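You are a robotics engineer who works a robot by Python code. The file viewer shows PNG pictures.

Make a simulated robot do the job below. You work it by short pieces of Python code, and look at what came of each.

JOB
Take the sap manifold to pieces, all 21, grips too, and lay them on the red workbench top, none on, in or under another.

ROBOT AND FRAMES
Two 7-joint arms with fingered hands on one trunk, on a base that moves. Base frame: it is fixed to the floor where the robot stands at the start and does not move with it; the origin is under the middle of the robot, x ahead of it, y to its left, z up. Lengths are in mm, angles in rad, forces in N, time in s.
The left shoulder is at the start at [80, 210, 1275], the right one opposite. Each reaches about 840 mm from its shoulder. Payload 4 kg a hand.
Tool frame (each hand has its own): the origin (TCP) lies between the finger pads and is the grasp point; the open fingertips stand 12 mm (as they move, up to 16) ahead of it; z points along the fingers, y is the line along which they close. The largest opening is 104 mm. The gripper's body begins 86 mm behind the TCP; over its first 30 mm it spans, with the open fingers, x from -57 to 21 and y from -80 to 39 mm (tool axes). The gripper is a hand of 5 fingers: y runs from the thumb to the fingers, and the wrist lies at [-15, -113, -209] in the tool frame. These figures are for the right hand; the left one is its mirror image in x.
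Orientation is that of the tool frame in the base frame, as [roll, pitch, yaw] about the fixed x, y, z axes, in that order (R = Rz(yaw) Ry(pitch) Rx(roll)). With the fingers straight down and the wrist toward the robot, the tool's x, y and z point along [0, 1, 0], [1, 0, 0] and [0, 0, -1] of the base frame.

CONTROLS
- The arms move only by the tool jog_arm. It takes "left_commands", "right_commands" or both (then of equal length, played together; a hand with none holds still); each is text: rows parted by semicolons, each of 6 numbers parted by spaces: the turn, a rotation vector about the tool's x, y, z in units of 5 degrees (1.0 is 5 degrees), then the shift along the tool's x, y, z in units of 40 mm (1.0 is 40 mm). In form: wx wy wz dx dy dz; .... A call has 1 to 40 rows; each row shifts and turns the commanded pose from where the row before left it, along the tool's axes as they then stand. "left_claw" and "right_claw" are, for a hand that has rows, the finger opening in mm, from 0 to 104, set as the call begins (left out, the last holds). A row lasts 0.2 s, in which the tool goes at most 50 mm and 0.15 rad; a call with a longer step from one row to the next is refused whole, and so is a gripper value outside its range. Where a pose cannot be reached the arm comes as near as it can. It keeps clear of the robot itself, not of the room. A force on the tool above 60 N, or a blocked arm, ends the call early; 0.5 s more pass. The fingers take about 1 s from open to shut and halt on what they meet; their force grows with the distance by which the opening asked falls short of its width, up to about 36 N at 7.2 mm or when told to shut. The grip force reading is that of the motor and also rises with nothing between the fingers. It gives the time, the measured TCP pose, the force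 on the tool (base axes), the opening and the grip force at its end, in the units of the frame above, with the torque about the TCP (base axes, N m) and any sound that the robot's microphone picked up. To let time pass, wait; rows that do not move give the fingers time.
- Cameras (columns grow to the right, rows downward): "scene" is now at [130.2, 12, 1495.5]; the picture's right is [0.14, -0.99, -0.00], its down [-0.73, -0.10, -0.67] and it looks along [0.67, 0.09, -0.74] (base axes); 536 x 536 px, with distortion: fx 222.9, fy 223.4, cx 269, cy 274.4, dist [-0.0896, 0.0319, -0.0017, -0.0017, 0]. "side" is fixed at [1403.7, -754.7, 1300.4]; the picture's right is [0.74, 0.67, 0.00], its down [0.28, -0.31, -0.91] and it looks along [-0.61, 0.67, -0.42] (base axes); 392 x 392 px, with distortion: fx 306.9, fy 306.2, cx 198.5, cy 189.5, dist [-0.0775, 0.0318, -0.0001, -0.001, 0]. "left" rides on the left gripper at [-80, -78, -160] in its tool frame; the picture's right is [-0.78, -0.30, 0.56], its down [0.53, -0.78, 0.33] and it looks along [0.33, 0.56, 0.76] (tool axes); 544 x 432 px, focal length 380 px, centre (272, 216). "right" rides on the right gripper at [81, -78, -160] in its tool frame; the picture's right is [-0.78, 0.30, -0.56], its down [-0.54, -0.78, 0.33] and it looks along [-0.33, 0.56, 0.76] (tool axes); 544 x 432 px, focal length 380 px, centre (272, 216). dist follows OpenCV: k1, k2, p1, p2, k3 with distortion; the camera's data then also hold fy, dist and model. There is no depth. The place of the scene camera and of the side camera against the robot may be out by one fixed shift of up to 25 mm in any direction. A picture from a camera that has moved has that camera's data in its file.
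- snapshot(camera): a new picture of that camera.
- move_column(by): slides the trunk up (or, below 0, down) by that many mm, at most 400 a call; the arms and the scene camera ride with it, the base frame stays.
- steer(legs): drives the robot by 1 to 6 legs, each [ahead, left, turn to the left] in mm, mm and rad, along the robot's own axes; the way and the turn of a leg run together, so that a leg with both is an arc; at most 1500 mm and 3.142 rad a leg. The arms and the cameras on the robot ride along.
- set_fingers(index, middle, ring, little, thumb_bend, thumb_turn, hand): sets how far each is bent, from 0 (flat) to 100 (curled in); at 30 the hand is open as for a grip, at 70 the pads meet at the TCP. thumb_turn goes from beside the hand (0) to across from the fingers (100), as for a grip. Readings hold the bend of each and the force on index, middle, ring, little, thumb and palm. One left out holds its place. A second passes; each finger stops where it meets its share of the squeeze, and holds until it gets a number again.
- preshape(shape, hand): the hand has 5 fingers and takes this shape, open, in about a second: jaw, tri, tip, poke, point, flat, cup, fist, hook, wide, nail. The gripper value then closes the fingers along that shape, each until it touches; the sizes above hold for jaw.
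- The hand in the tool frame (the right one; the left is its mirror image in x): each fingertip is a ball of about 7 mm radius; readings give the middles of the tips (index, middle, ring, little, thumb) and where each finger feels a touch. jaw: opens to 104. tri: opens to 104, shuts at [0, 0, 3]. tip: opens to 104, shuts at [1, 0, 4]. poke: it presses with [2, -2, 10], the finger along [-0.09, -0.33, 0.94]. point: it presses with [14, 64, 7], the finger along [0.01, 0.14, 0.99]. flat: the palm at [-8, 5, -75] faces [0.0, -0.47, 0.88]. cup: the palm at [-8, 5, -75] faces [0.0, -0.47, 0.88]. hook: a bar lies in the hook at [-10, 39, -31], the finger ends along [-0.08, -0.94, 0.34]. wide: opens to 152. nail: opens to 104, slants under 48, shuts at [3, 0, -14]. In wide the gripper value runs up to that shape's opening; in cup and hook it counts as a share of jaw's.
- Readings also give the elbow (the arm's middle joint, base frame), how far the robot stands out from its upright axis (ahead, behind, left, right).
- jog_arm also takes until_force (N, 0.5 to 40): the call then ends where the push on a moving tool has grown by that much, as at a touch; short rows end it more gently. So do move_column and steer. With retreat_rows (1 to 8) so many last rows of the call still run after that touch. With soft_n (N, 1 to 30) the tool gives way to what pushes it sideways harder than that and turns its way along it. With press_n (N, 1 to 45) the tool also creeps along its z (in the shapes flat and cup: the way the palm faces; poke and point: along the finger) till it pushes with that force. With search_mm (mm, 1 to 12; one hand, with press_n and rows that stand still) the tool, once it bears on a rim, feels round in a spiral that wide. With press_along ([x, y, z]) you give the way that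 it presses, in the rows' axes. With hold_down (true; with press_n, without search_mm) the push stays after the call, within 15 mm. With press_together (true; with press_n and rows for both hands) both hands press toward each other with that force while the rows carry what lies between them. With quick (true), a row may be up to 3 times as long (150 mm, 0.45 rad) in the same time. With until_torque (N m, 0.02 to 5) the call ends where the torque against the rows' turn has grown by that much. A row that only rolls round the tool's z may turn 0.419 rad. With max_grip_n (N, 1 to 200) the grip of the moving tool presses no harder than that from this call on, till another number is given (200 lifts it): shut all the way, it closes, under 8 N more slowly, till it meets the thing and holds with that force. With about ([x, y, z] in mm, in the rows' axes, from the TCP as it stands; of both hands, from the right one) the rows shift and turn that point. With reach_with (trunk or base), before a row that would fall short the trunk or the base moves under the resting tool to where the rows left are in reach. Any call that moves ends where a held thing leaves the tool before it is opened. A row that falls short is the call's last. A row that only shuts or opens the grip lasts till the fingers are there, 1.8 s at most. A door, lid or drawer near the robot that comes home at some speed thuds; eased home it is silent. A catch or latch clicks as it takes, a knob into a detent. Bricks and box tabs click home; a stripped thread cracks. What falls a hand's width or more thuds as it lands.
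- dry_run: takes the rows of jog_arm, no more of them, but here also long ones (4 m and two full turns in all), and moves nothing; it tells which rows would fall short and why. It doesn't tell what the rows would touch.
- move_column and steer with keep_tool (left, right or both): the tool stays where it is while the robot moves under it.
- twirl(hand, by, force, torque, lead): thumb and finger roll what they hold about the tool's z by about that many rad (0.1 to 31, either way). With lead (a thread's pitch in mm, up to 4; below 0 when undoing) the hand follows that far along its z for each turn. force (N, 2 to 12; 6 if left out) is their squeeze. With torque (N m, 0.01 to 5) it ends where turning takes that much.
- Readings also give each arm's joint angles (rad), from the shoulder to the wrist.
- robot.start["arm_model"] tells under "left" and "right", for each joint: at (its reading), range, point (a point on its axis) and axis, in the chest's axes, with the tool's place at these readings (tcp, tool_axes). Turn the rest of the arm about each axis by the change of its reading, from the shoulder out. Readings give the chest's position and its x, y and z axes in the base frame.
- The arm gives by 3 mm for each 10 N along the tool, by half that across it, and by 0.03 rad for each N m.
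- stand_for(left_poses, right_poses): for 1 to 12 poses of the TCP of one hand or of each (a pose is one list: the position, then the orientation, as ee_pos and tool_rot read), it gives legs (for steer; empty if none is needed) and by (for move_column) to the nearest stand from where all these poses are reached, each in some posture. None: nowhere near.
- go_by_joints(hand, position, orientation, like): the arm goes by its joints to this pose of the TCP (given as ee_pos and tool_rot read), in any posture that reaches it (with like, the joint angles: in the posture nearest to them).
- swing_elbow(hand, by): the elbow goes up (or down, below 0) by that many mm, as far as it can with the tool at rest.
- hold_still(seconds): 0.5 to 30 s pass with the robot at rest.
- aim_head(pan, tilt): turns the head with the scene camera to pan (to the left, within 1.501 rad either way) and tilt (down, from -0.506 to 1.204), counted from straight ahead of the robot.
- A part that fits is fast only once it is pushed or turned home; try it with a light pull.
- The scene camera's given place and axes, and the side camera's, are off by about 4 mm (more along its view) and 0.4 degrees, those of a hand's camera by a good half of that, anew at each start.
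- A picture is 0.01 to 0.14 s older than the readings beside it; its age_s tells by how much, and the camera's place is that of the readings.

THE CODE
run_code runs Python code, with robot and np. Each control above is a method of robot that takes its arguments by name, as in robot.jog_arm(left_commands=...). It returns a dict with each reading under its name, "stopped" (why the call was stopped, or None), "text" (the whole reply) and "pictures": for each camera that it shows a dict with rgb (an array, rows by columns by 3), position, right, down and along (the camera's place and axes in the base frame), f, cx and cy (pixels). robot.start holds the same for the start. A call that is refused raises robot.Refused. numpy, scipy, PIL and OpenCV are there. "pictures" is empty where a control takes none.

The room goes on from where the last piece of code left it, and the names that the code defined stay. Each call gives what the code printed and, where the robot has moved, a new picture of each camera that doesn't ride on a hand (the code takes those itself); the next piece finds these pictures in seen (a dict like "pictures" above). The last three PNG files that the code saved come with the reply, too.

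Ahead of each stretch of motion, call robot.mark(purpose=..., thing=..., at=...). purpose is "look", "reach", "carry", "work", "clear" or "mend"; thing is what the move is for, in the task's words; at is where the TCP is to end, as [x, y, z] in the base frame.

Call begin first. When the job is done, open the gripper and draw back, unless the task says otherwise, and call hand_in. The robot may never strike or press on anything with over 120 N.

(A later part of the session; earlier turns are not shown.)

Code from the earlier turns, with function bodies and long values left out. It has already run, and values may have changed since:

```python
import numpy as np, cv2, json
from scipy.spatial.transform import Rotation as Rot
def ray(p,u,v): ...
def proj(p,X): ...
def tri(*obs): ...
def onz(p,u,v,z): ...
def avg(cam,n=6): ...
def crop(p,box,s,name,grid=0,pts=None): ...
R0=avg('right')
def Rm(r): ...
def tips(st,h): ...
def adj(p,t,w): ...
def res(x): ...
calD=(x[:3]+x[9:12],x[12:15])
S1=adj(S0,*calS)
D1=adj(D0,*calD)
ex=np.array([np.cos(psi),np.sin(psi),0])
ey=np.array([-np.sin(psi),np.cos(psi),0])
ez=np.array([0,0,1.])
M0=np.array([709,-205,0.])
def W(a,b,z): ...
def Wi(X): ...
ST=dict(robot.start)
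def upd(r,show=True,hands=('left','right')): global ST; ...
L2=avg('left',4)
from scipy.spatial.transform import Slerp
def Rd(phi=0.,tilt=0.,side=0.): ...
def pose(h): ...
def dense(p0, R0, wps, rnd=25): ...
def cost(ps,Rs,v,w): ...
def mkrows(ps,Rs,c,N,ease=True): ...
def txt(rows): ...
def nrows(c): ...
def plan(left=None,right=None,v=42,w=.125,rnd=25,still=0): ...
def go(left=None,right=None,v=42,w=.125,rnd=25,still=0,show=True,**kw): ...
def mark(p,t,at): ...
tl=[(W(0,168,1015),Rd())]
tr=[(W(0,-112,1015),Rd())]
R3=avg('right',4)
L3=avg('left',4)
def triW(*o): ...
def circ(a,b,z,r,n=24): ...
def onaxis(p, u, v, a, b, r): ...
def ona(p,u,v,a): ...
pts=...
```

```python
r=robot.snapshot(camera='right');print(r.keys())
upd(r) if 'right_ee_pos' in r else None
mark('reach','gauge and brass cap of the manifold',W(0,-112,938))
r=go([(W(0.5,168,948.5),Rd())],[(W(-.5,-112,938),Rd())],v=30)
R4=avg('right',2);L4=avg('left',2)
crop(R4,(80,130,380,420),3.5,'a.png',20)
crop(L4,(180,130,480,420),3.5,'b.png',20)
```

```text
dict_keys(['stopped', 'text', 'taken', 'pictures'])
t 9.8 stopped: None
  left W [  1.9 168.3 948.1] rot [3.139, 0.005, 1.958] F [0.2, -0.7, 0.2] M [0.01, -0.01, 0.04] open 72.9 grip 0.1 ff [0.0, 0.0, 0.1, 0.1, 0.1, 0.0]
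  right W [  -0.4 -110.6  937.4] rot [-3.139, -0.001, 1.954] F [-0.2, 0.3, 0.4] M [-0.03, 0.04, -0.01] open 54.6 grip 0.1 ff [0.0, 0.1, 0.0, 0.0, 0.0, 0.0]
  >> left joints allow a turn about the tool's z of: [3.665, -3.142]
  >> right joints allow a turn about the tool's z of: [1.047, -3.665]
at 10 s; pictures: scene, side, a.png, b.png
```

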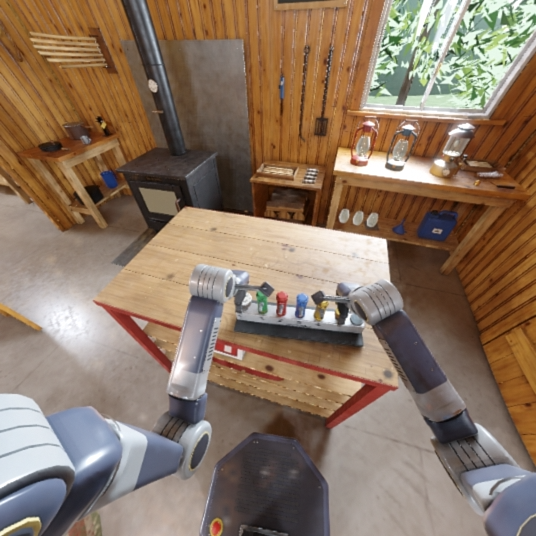

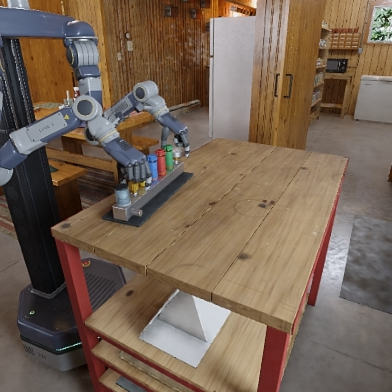

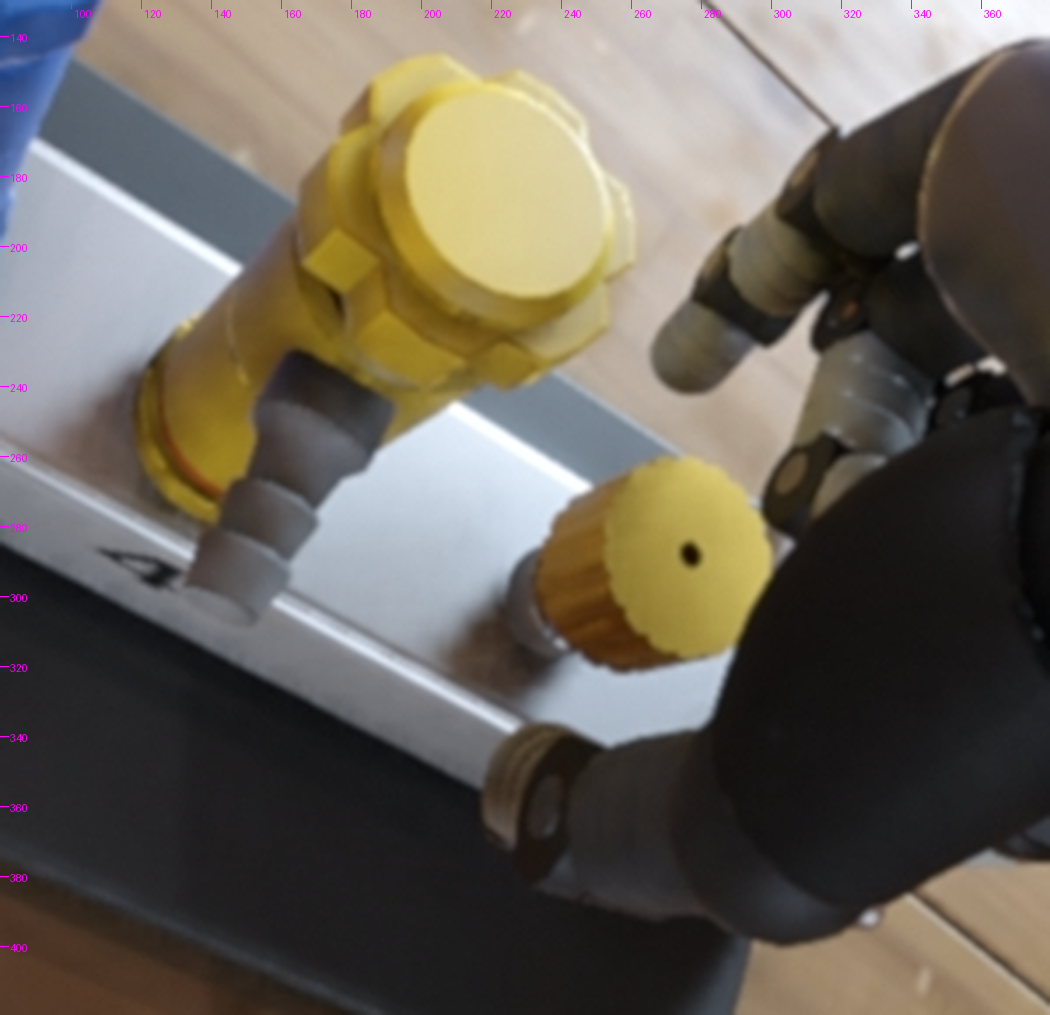

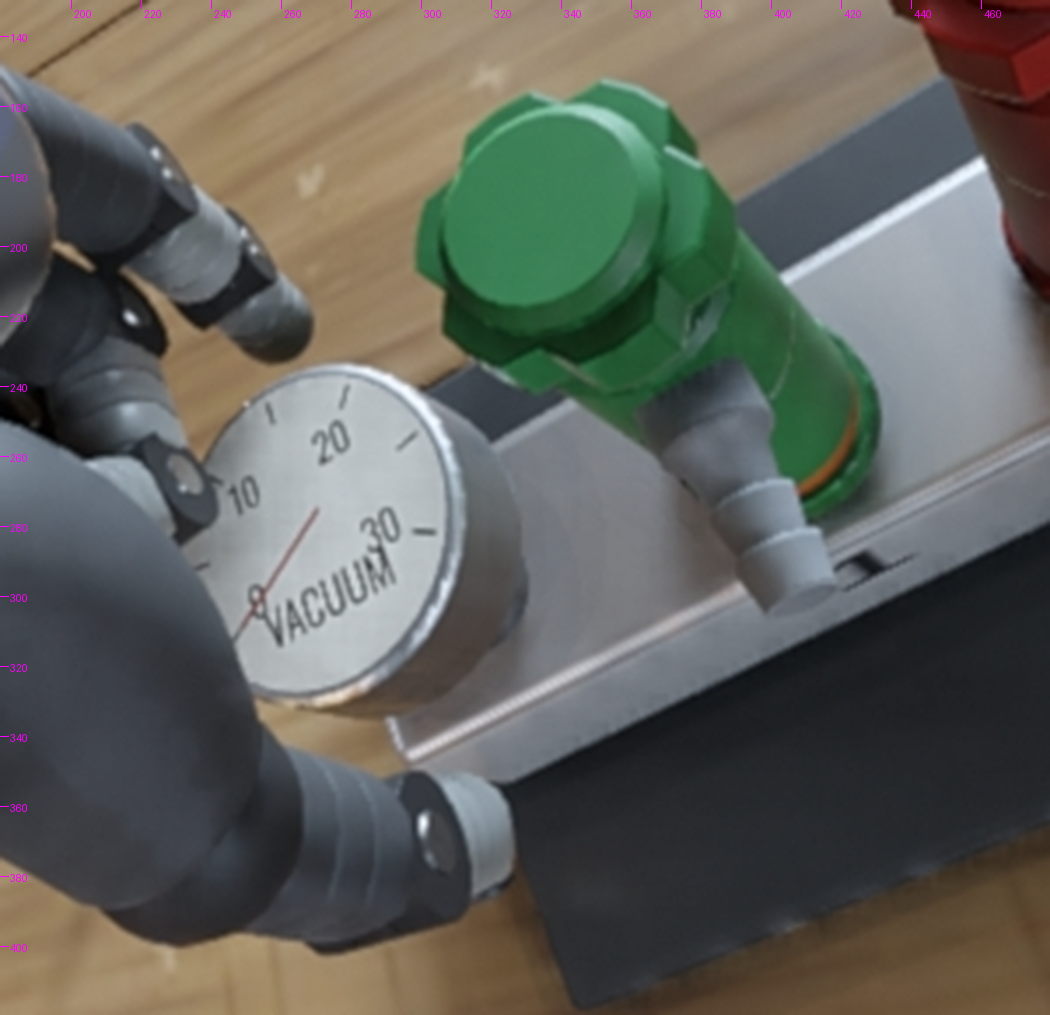

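```python
print('brass',triW((R3,205.8,304.5),(R4,276.7,287.5),(R0,213,109.3)))
print('gauge',triW((L3,331,295.8),(L4,270.3,274.8)))
print('yel',triW((R3,151.2,238.7),(R4,224.8,183.8)),'green',triW((L3,389.9,237.8),(L4,333.3,188)))
Z='0 0 0 0 0 0'
def claw(h,w,n=1,show=True,**kw):
    return upd(robot.jog_arm(**{h+'_commands':'; '.join([Z]*n),h+'_claw':w},**kw),show,[h])
mark('work','brass cap',W(0,-112,955))
r=claw('right',0,max_grip_n=20)
print(ST['right_fingertips'])
r=upd(robot.jog_arm(right_commands='; '.join(['0 0 0 0 0 -0.075']*5),until_force=9),1,['right'])
R5=avg('right',2);crop(R5,(80,130,380,420),3.5,'a.png',20)
```

```text
brass (array([   0.1, -113.6,  944.4]), [0.2, 1.1, 1.1])
gauge (array([  2.9, 164.4, 958.3]), [0.2, 0.2])
yel (array([  0.7, -56.6, 991.2]), [0.2, 0.2]) green (array([  1.3, 110.9, 992.6]), [0.1, 0.1])
t 11.9 stopped: None
  right W [  -0.6 -110.5  937.7] rot [-3.137, -0.001, 1.954] F [-0.8, 0.3, -0.6] M [-0.01, -0.04, 0.0] open 20.8 grip 9.8 ff [6.9, 0.0, 0.0, 0.1, 7.1, 0.0]
  >> right joints allow a turn about the tool's z of: [1.047, -3.665]
[[1.4, 14.2, 4.3], [-8.8, -3.2, -49.2], [-24.8, -7.1, -57.7], [-35.6, -7.5, -64.1], [-0.3, -22.3, 2.7]]
t 13.2 stopped: stopped in row 4 (right hand): the force on the tool changed by as much as was asked; the commanded pose now lies on the row's line, as far along as the tool got
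  right W [   0.7 -109.5  938.9] rot [-3.137, -0.003, 1.954] F [-1.5, 1.7, -2.4] M [0.02, 0.03, -0.04] open 17.4 grip 20.3 ff [15.7, 0.0, 0.0, 0.0, 17.6, 0.0]
  >> right joints allow a turn about the tool's z of: [1.047, -3.491]
  >> stopped in row 4 (right hand): the force on the tool changed by as much as was asked; the commanded pose now lies on the row's line, as far along as the tool got
at 13 s; pictures: scene, side, a.png
```

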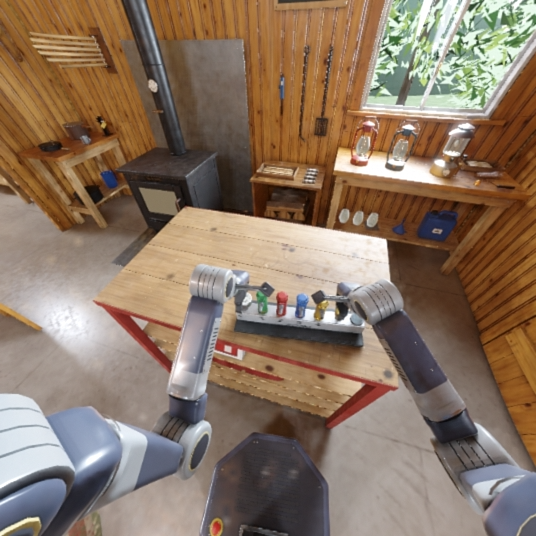

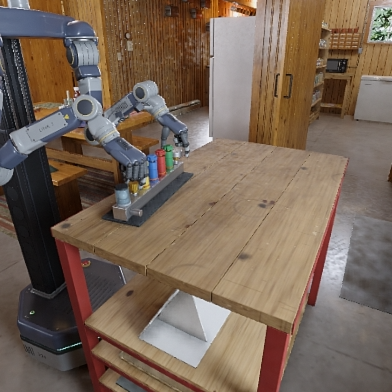

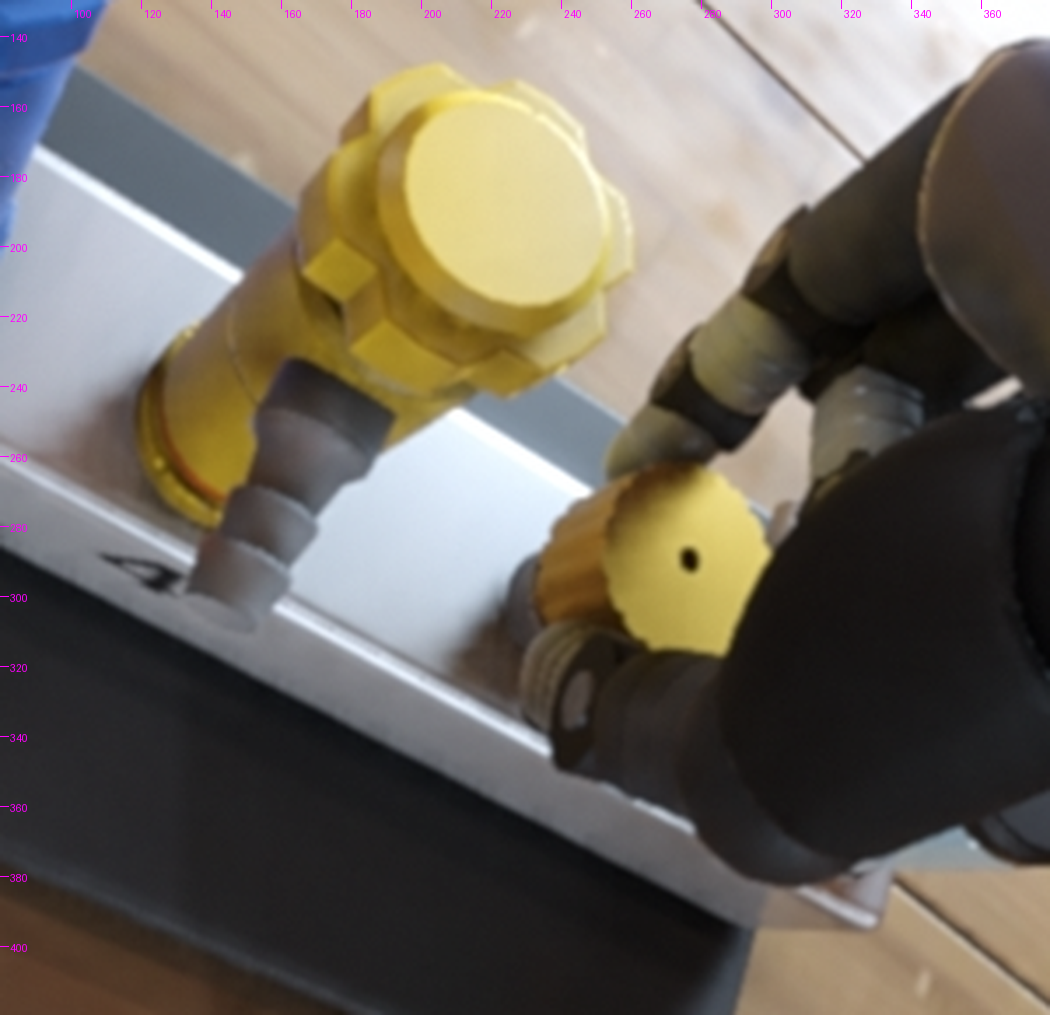

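```python
print(ST['right_fingertips'],ST['left_fingertips'])
def ball(c,p,r=7):
    d=c-p['position'];d/=np.linalg.norm(d);u=np.cross(d,ez);u/=np.linalg.norm(u);v=np.cross(d,u)
    return np.array([c+r*(np.cos(t)*u+np.sin(t)*v) for t in np.linspace(0,6.283,16)])
Tr=tips(ST,'right');print(Wi(Tr))
crop(R5,(190,200,350,380),6,'a.png',20,np.vstack([ball(Tr[0],R5),ball(Tr[4],R5),circ(0.1,-113.6,944.4,12)]))
Tl=tips(ST,'left')
crop(L4,(200,190,360,400),5,'b.png',20,np.vstack([ball(Tl[0],L4),ball(Tl[4],L4),circ(1,166,957,21)]))
```

```text
[[1.0, 13.6, 3.4], [-9.5, -1.9, -59.4], [-24.8, -4.3, -65.4], [-37.0, -5.8, -71.1], [-0.1, -21.6, 3.5]] [[-0.2, 42.4, 4.3], [8.7, -3.6, -46.7], [24.9, -6.6, -56.1], [36.4, -8.2, -62.4], [-0.5, -42.8, 2.8]]
[[  14.3 -108.5  935.4]
 [  -0.9 -119.2  998.3]
 [  -3.2 -134.5 1004.2]
 [  -4.7 -146.7 1009.9]
 [ -20.9 -109.7  935.5]]
at 13 s; pictures: a.png, b.png
```

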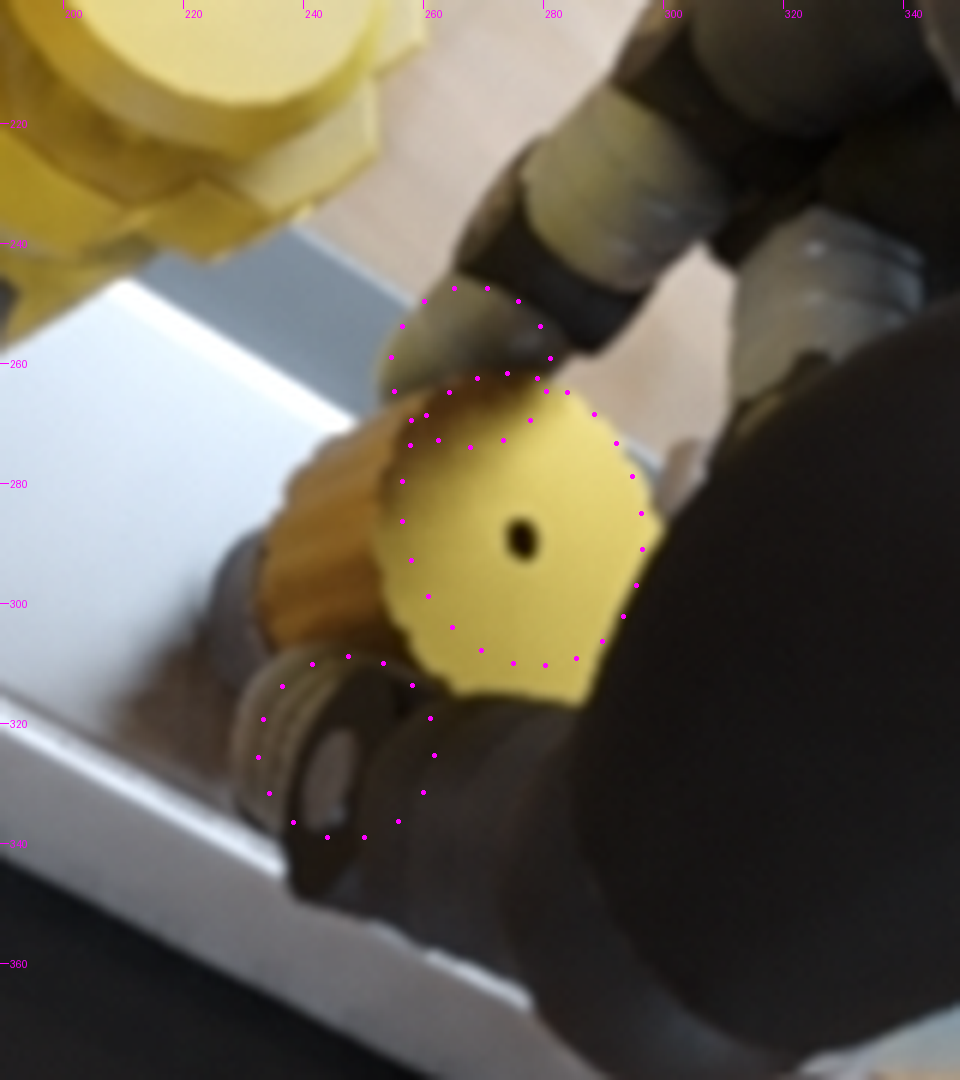

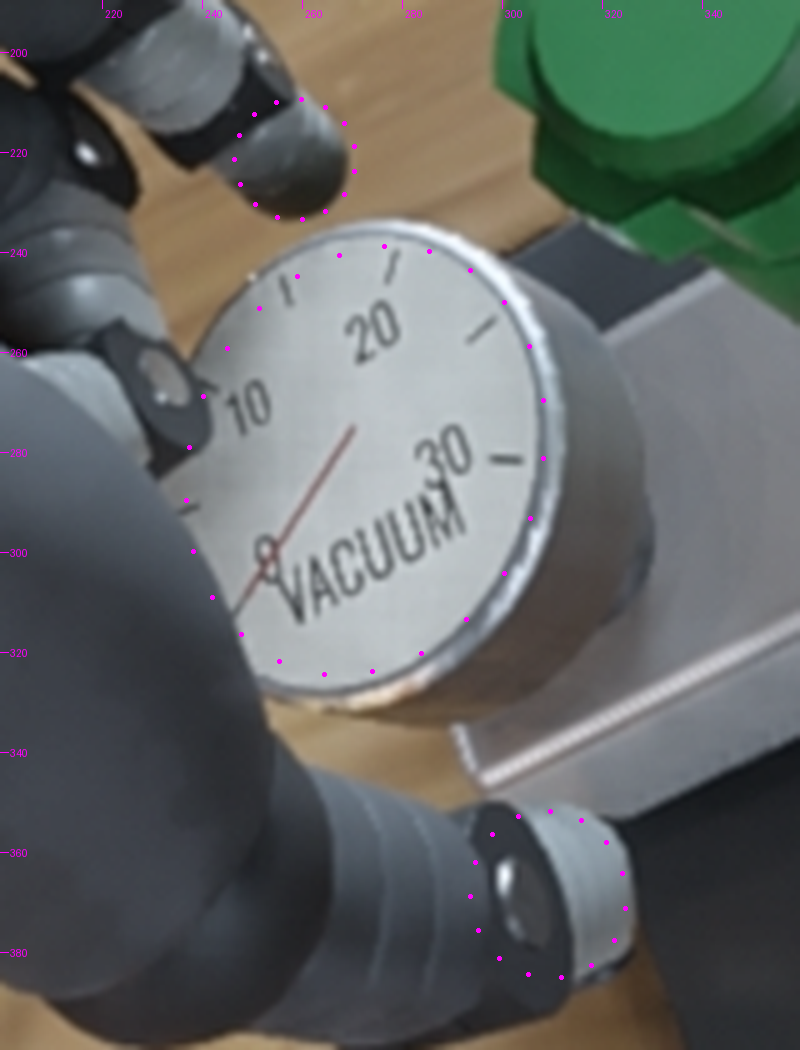

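```python
mark('work','brass cap',W(-2.5,-112.5,945))
r=go(right=[(W(-2.5,-112.7,939),Rd())],right_claw=32,still=1)
r=upd(robot.twirl(hand='right',by=-12.6,force=8,lead=-1.5),1,['right'])
print(ST['right_fingertips'])
R6=avg('right',2);crop(R6,(80,130,380,420),3.5,'a.png',20)
```

```text
t 14.7 stopped: None
  right W [  -2.6 -113.6  938.4] rot [3.137, 0.004, 1.957] F [-0.1, -0.4, -0.6] M [-0.01, 0.0, -0.02] open 32.6 grip 0.1 ff [0.1, 0.0, 0.0, 0.1, 0.0, 0.1]
  >> right joints allow a turn about the tool's z of: [1.047, -3.665]
t 31.1 stopped: it has come off its thread and is still held
  right W [ -11.9 -105.1  938.6] rot [-3.131, -0.001, 3.097] F [-7.9, -1.2, -0.1] M [-0.01, 0.03, -0.05] open 17.6 grip 7.8 ff [6.1, 0.1, 0.0, 0.1, 7.2, 0.1]
  >> heard: pop
  >> fingers rolled: -2.199
  >> strokes: 3
  >> stopped: it has come off its thread and is still held
[[1.9, 9.7, 2.4], [-8.0, -1.6, -58.9], [-25.3, -4.0, -66.2], [-37.3, -5.9, -71.5], [0.0, -16.9, 3.0]]
at 31 s; pictures: scene, side, a.png
```

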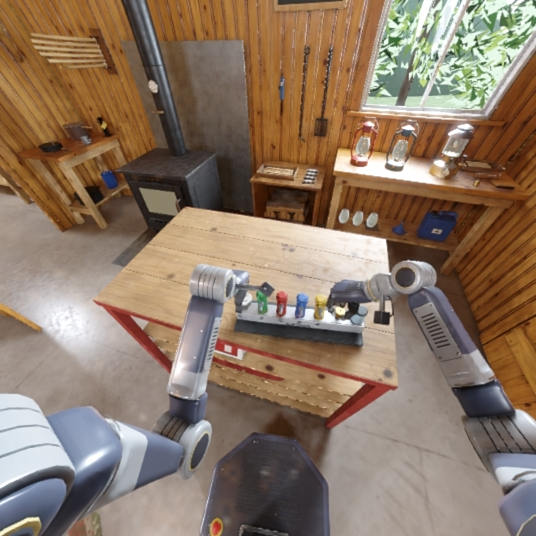

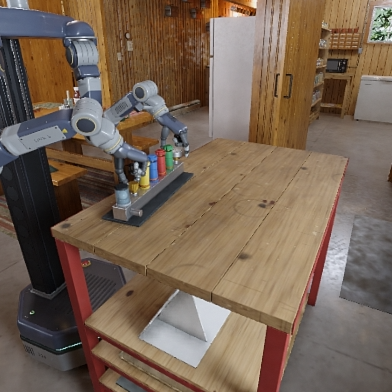

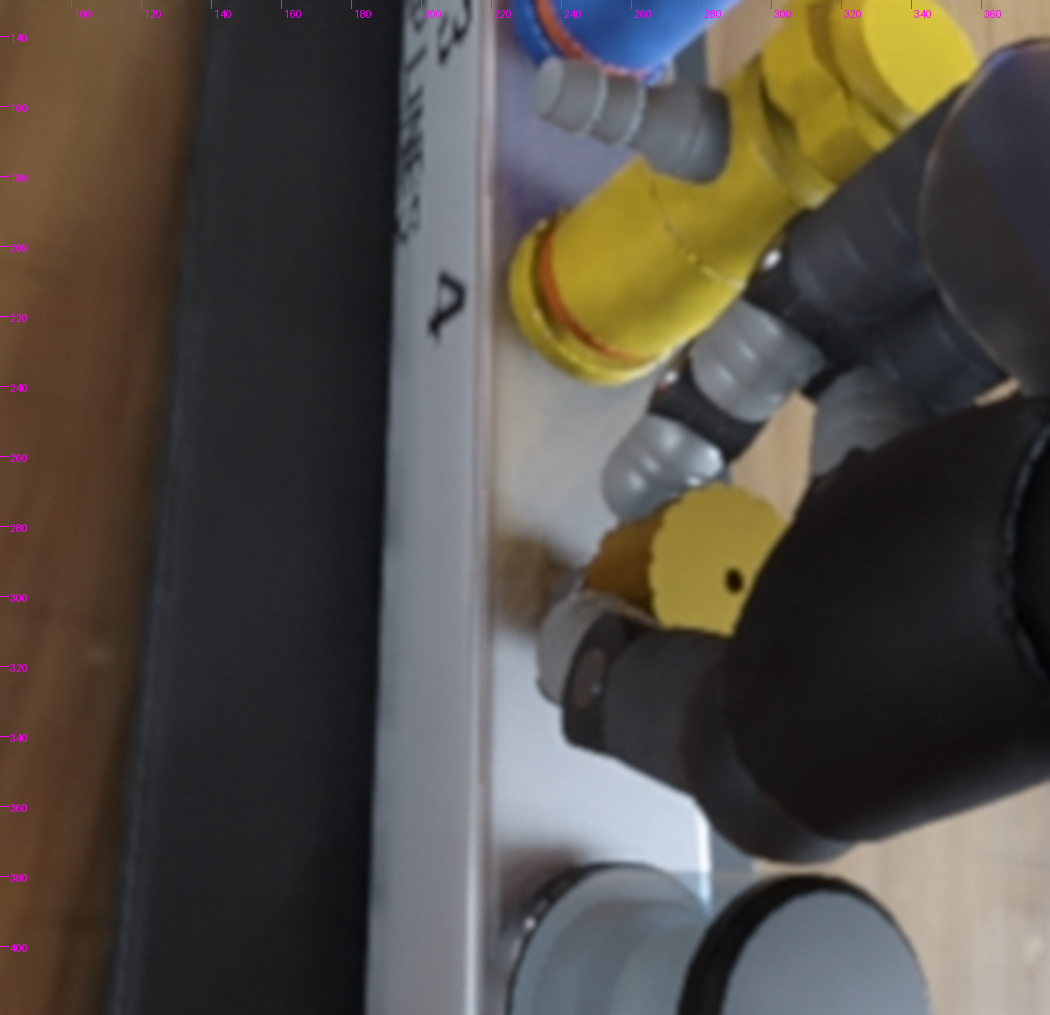

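```python
print(r['text'])
for z in (944,947,950,953,956): print(z,Wi(onz(R6,289.2,295,z)))
print(Wi(tips(ST,'right')))
D6=adj(avg('side',5),*calD)
crop(D6,(95,135,200,232),11,'b.png',10,np.vstack([circ(-2,-112,947,12.5),circ(0,168,957,21),circ(0,-168,959,18)]))
crop(R6,(150,100,400,432),3.2,'a.png',20,np.vstack([circ(-2,-112,947,12.5),circ(0,-56,916,15),circ(0,-168,959,18),circ(0,-56,992,11)]))
```

```text
time_s: 31.1
left_ee_pos: [646.2, -49.6, 947.9]
left_tool_rot: [3.136, 0.005, 1.955]
left_contact_force: [0.2, 0.0, 0.1]
left_moment: [-0.01, 0.01, -0.03]
left_opening: 72.9
left_grip_force: 0.0
left_shape: tip
left_bend: [43.0, 93.0, 95.0, 96.0, 42.0, 100.0]
left_finger forces: [0.0, 0.0, 0.0, 0.0, 0.0, 0.1]
left_fingertips: [[-0.2, 42.4, 4.3], [8.7, -3.6, -46.7], [24.9, -6.6, -56.1], [36.4, -8.2, -62.4], [-0.5, -42.8, 2.8]]
left_joint angles: [-0.473, 0.302, 0.314, 1.838, -0.178, -1.477, 0.106]
left_elbow: [299.0, -142.6, 983.9]
right_ee_pos: [737.0, -307.0, 938.6]
right_tool_rot: [-3.131, -0.001, 3.097]
right_contact_force: [-7.9, -1.2, -0.1]
right_moment: [-0.01, 0.03, -0.05]
right_opening: 17.6
right_grip_force: 7.8
right_shape: tip
right_bend: [69.0, 100.0, 100.0, 100.0, 63.0, 100.0]
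right_finger forces: [6.1, 0.1, 0.0, 0.1, 7.2, 0.1]
right_fingertips: [[1.9, 9.7, 2.4], [-8.0, -1.6, -58.9], [-25.3, -4.0, -66.2], [-37.3, -5.9, -71.5], [0.0, -16.9, 3.0]]
right_touch: [[-1.7, 6.5, 1.6], -, -, -, [-3.6, -12.4, 3.1]]
right_joint angles: [0.841, 0.759, -1.138, 1.555, 1.136, -1.381, -0.735]
right_elbow: [552.0, -627.3, 1052.6]
trunk travel left (down, up): [-650.0, 190.0]
robot x, y, heading: [227.3, -353.9, 0.381]
stands out: [556.0, 270.0, 296.0, 445.0]
chest position: [230.2, -354.3, 1274.5]
chest axes: [[0.93, 0.3676, -0.0003], [-0.3676, 0.93, 0.0003], [0.0004, -0.0002, 1.0]]
head pan, tilt: [0.14, 0.831]
heard: pop
fingers rolled: -2.199
strokes: 3
stopped: it has come off its thread and is still held
944 [  -3.2 -113.   944. ]
947 [  -5.4 -113.6  947. ]
950 [  -7.6 -114.2  950. ]
953 [  -9.8 -114.8  953. ]
956 [ -12.1 -115.4  956. ]
[[  -9.7  -95.5  936.1]
 [  -5.  -109.3  997.5]
 [   9.8 -118.6 1004.8]
 [  20.  -125.2 1010.1]
 [ -18.9 -120.5  935.8]]
at 31 s; pictures: b.png, a.png
```

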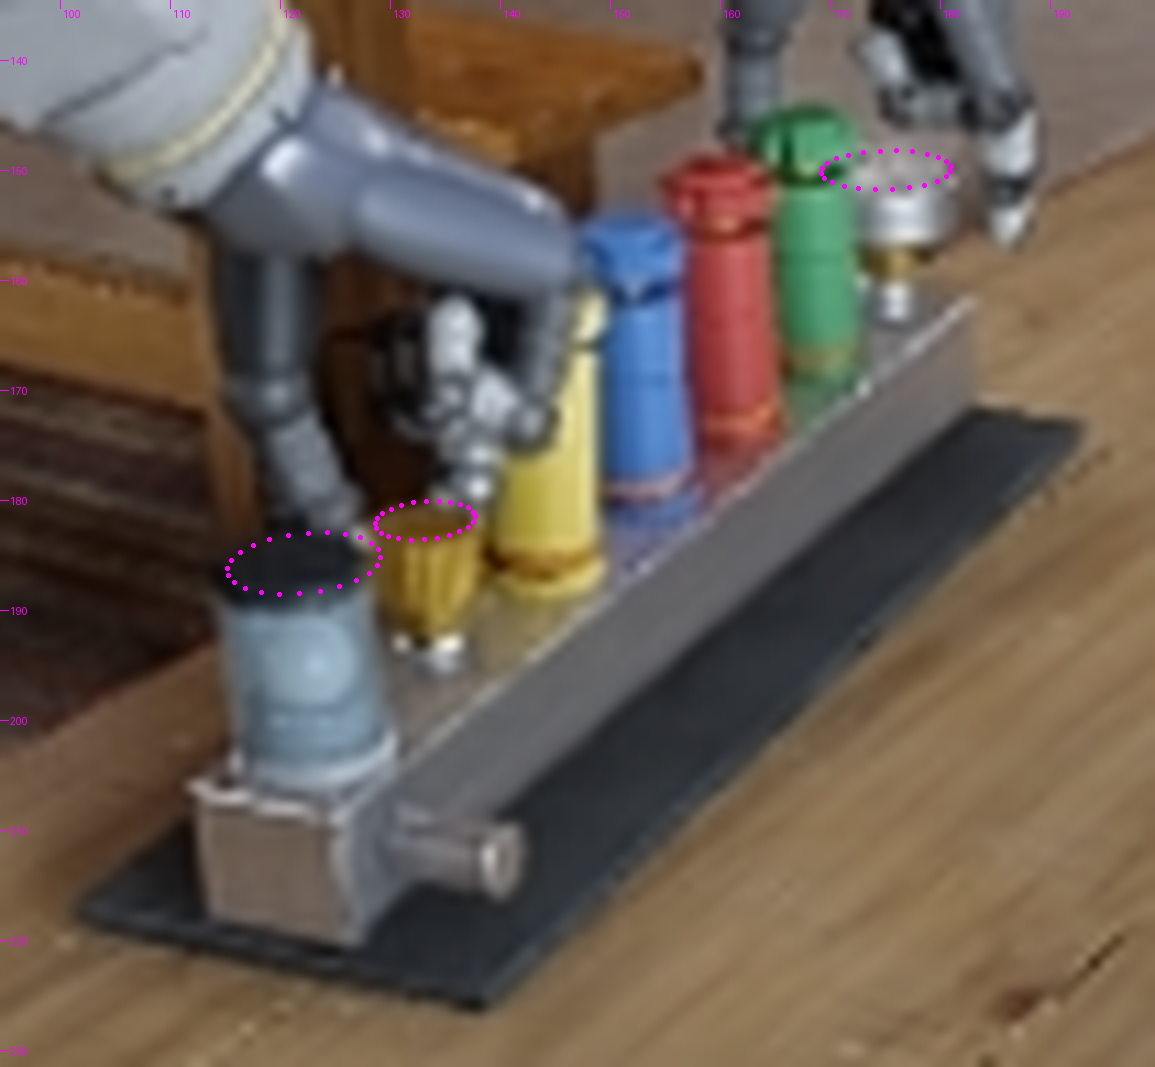

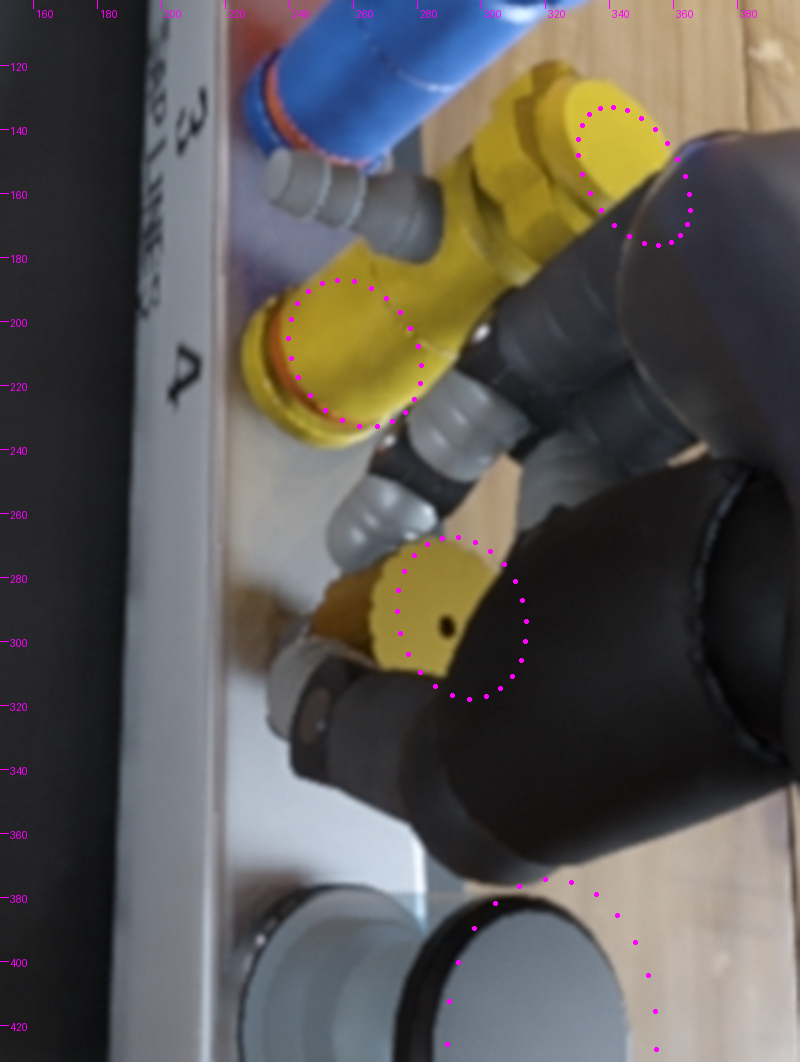

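```python
mark('mend','brass cap',W(-2.5,-112.8,938))
r=go(right=[(W(-8,-110,938.5),Rd(.75)),(W(-2.5,-112.8,938),Rd(0))],right_claw=33,w=.1)
R7=avg('right',3);crop(R7,(80,130,380,420),3.5,'a.png',20,np.vstack([circ(-2,-112.5,946,12.5),circ(0.5,-56.4,991.3,11)]))
D7=adj(avg('side',5),*calD)
crop(D7,(95,135,200,232),11,'b.png',10)
```

```text
t 35.0 stopped: None
  right W [   1.4 -114.3  937.6] rot [3.137, 0.0, 1.952] F [-1.0, -0.2, 0.3] M [-0.03, -0.02, 0.03] open 35.7 grip 0.0 ff [0.0, 0.0, 0.0, 0.0, 0.3, 0.0]
  >> right joints allow a turn about the tool's z of: [1.047, -3.665]
at 35 s; pictures: scene, side, a.png, b.png
```

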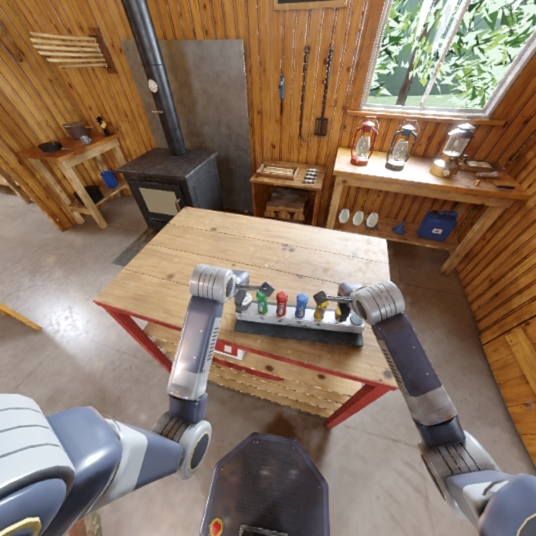

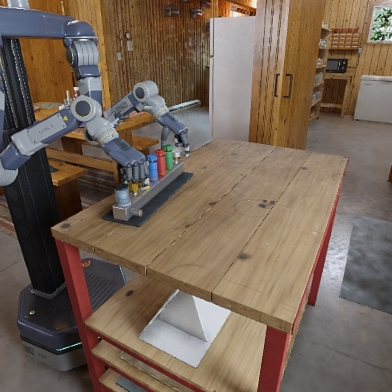

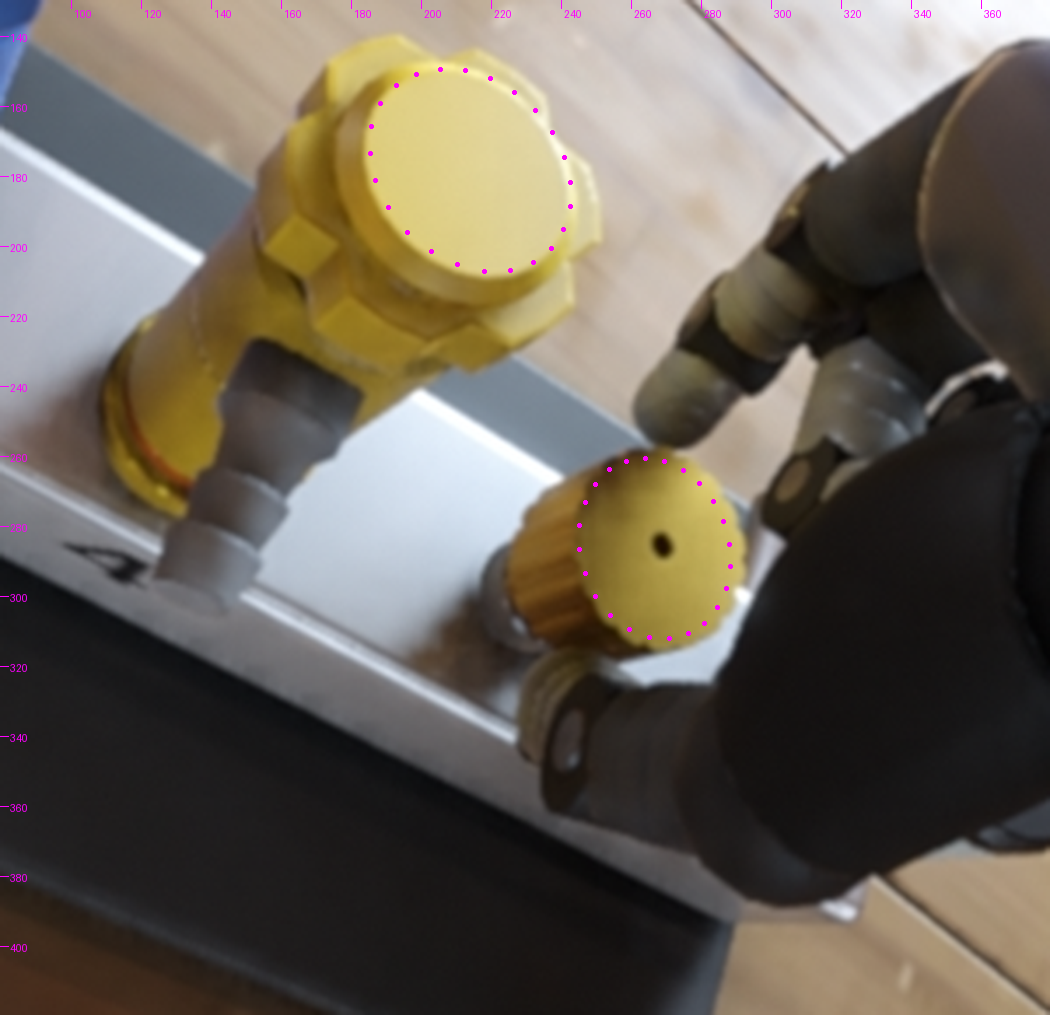

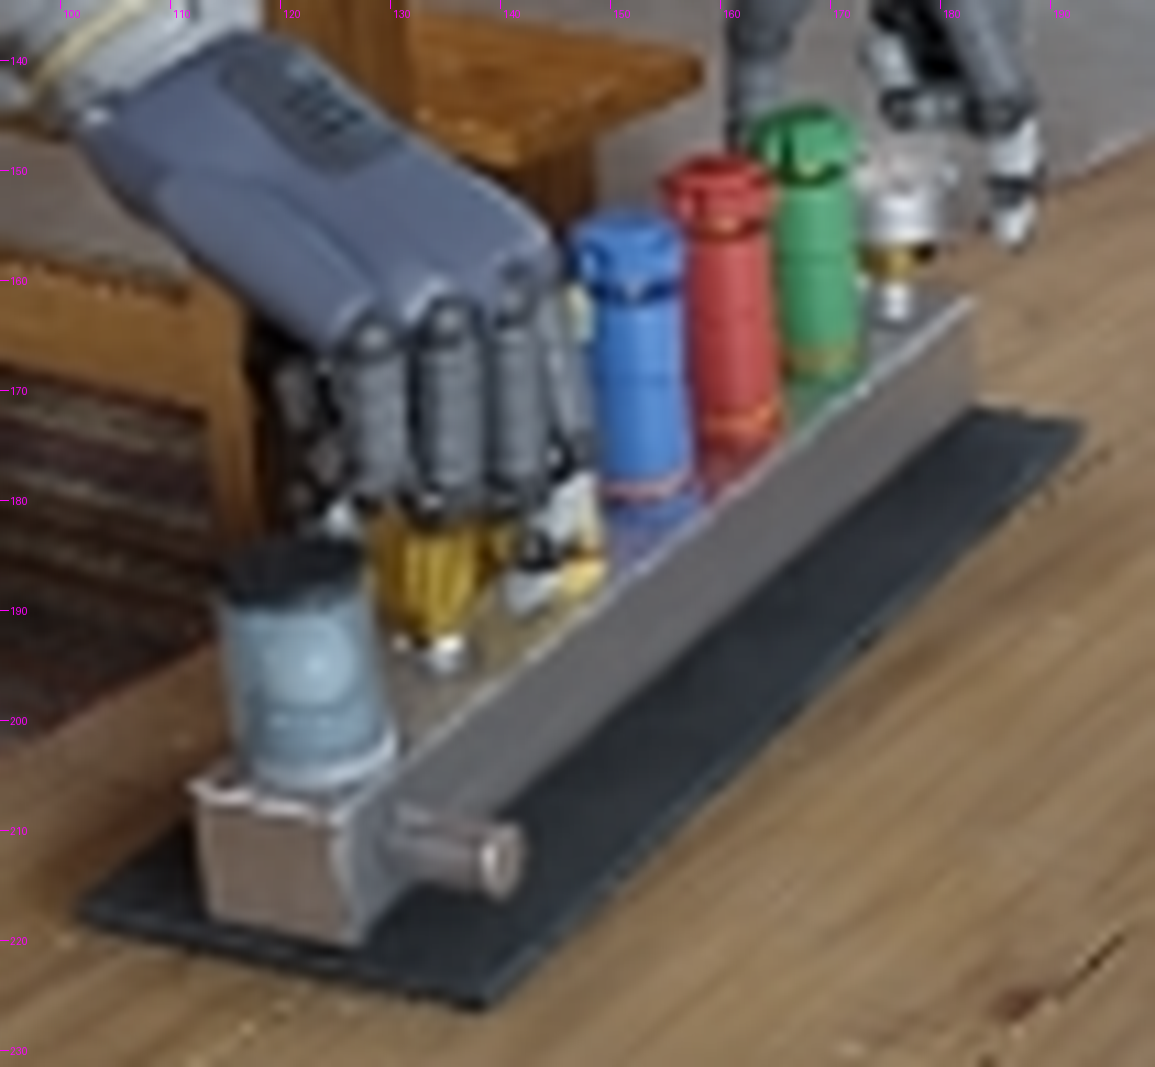

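```python
mark('work','brass cap',W(-2.7,-113,965))
r=go(right=[(W(-2.7,-113.2,937),Rd(0))],right_claw=0,max_grip_n=16,still=2)
print(ST['right_fingertips'],ST.get('right_touch'))
r=upd(robot.jog_arm(right_commands='; '.join(['0 0 0 0 0 -0.125']*6),until_force=10),1,['right'])
print(ST['right_fingertips'],ST.get('right_touch'))
R8=avg('right',3);crop(R8,(80,130,380,420),3.5,'a.png',20)
D8=adj(avg('side',5),*calD)
crop(D8,(95,135,200,232),11,'b.png',10)
```

```text
t 36.1 stopped: None
  right W [  -0.9 -113.4  938. ] rot [3.137, 0.001, 1.953] F [2.0, 0.5, 0.5] M [-0.03, -0.01, -0.03] open 28.2 grip 16.3 ff [3.1, 0.0, 0.0, 0.0, 1.3, 0.1]
  >> right joints allow a turn about the tool's z of: [1.047, -3.665]
[[0.9, 17.7, 4.0], [-8.7, -3.9, -48.3], [-24.5, -7.1, -55.7], [-35.7, -8.8, -61.9], [-0.3, -22.6, 2.3]] [[-0.1, 13.3, 4.5], None, None, None, [0.6, -14.3, 1.8]]
t 37.2 stopped: stopped in row 3 (right hand): the force on the tool changed by as much as was asked; the commanded pose now lies on the row's line, as far along as the tool got
  right W [  -2.8 -114.7  938.1] rot [-3.141, 0.002, 1.954] F [1.1, 0.7, -1.6] M [-0.02, -0.03, -0.01] open 25.2 grip 15.5 ff [12.6, 0.0, 0.1, 0.0, 12.1, 0.0]
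  >> right joints allow a turn about the tool's z of: [1.047, -3.665]
  >> stopped in row 3 (right hand): the force on the tool changed by as much as was asked; the commanded pose now lies on the row's line, as far along as the tool got
[[3.7, 17.1, 3.5], [-9.3, -4.9, -57.8], [-25.0, -6.8, -65.0], [-35.9, -7.3, -69.2], [-0.8, -18.8, 1.6]] [[2.3, 12.9, 4.5], None, None, None, [0.8, -13.6, 2.3]]
at 37 s; pictures: scene, side, a.png, b.png
```

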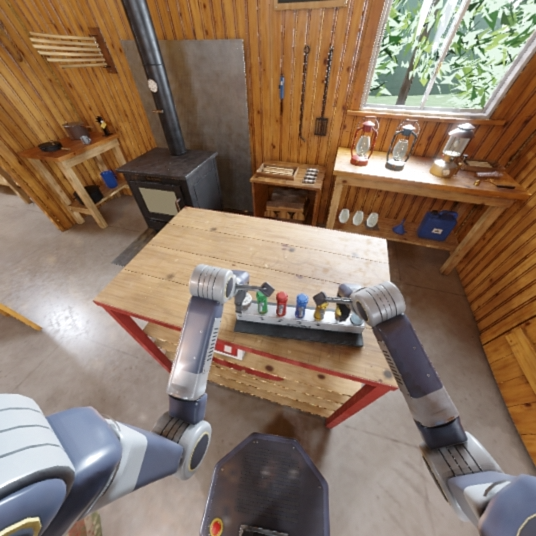

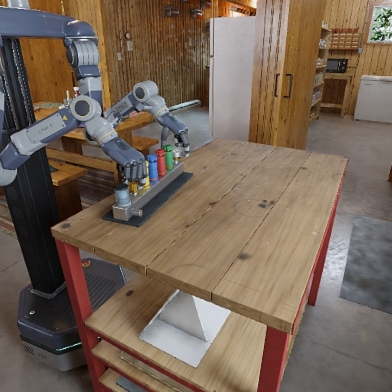

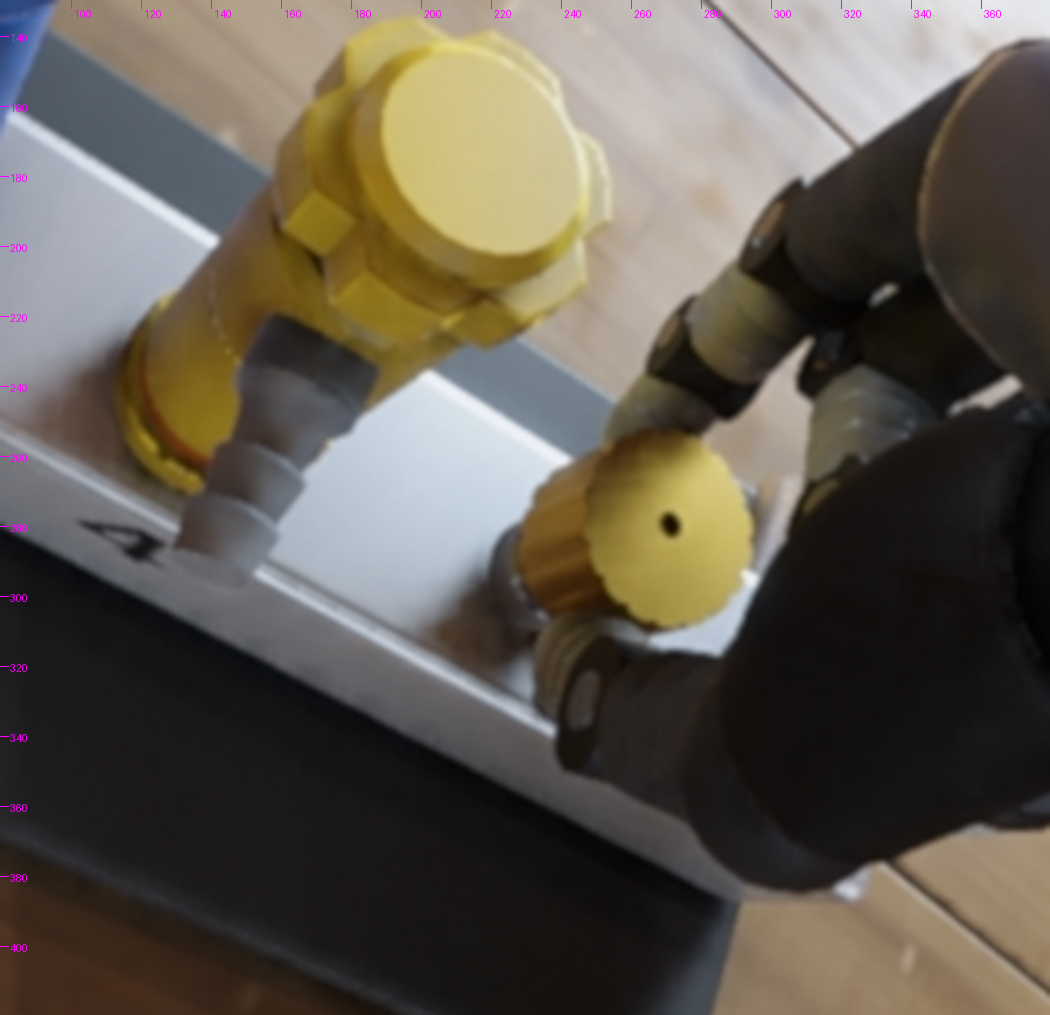

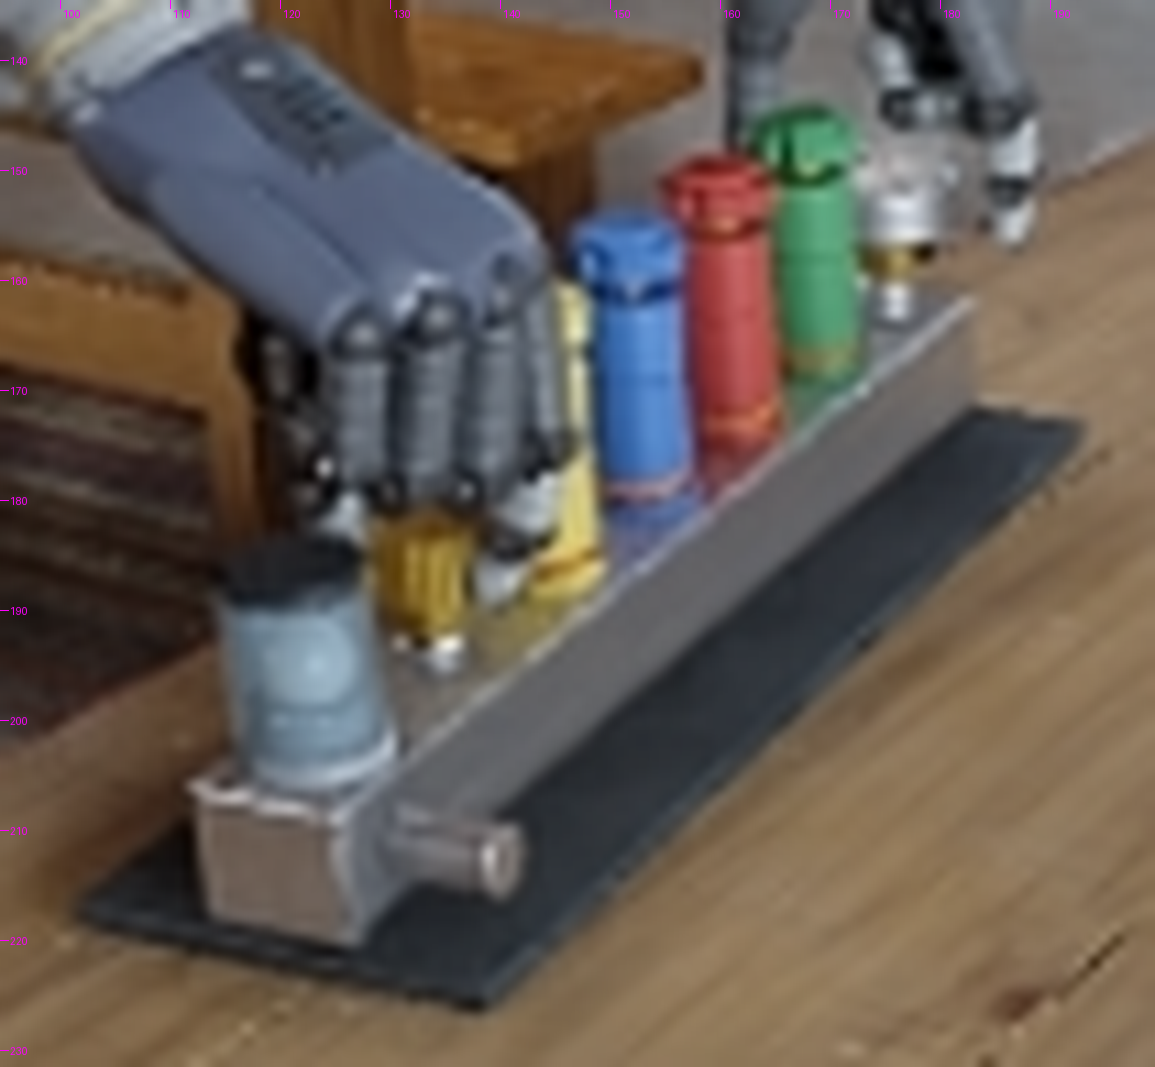

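```python
def turn(h,ang,n=None,dz=0,about=None,show=True,still=0,**kw):
    # ang>0: anticlockwise from above
    n=n or max(1,int(np.ceil(abs(ang)/.14)))
    rows=[np.array([0,0,-ang/n/np.radians(5),0,0,-dz/n/40])]*n+[np.zeros(6)]*still
    if about is not None: kw['about']=[float(a) for a in about]
    return upd(robot.jog_arm(**{h+'_commands':txt(rows)},**kw),show,[h])
mark('work','brass cap',W(-2.7,-113,939))
r=turn('right',.85,about=[1.5,-.5,0],until_torque=.25,dz=1)
print(ST['right_fingertips'],ST.get('right_touch'))
R9=avg('right',3);crop(R9,(130,130,430,420),3.5,'a.png',20)
```

```text
t 39.2 stopped: stopped in row 6 (right hand): the torque grew by the amount asked; the commanded pose is now the measured one
  right W [  -0.4 -112.1  938.1] rot [-3.14, 0.002, 2.6] F [-1.5, 0.7, -0.9] M [0.01, 0.01, -0.21] open 24.1 grip 16.0 ff [13.7, 0.1, 0.0, 0.1, 13.8, 0.0]
  >> right joints allow a turn about the tool's z of: [1.745, -2.967]
  >> stopped in row 6 (right hand): the torque grew by the amount asked; the commanded pose is now the measured one
[[0.0, 16.2, 3.4], [-9.7, -1.4, -58.4], [-24.8, -4.2, -65.9], [-36.8, -5.8, -70.9], [5.9, -19.0, 2.8]] [[1.4, 12.1, 3.1], None, None, None, [4.6, -13.6, 2.5]]
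at 39 s; pictures: scene, side, a.png
```

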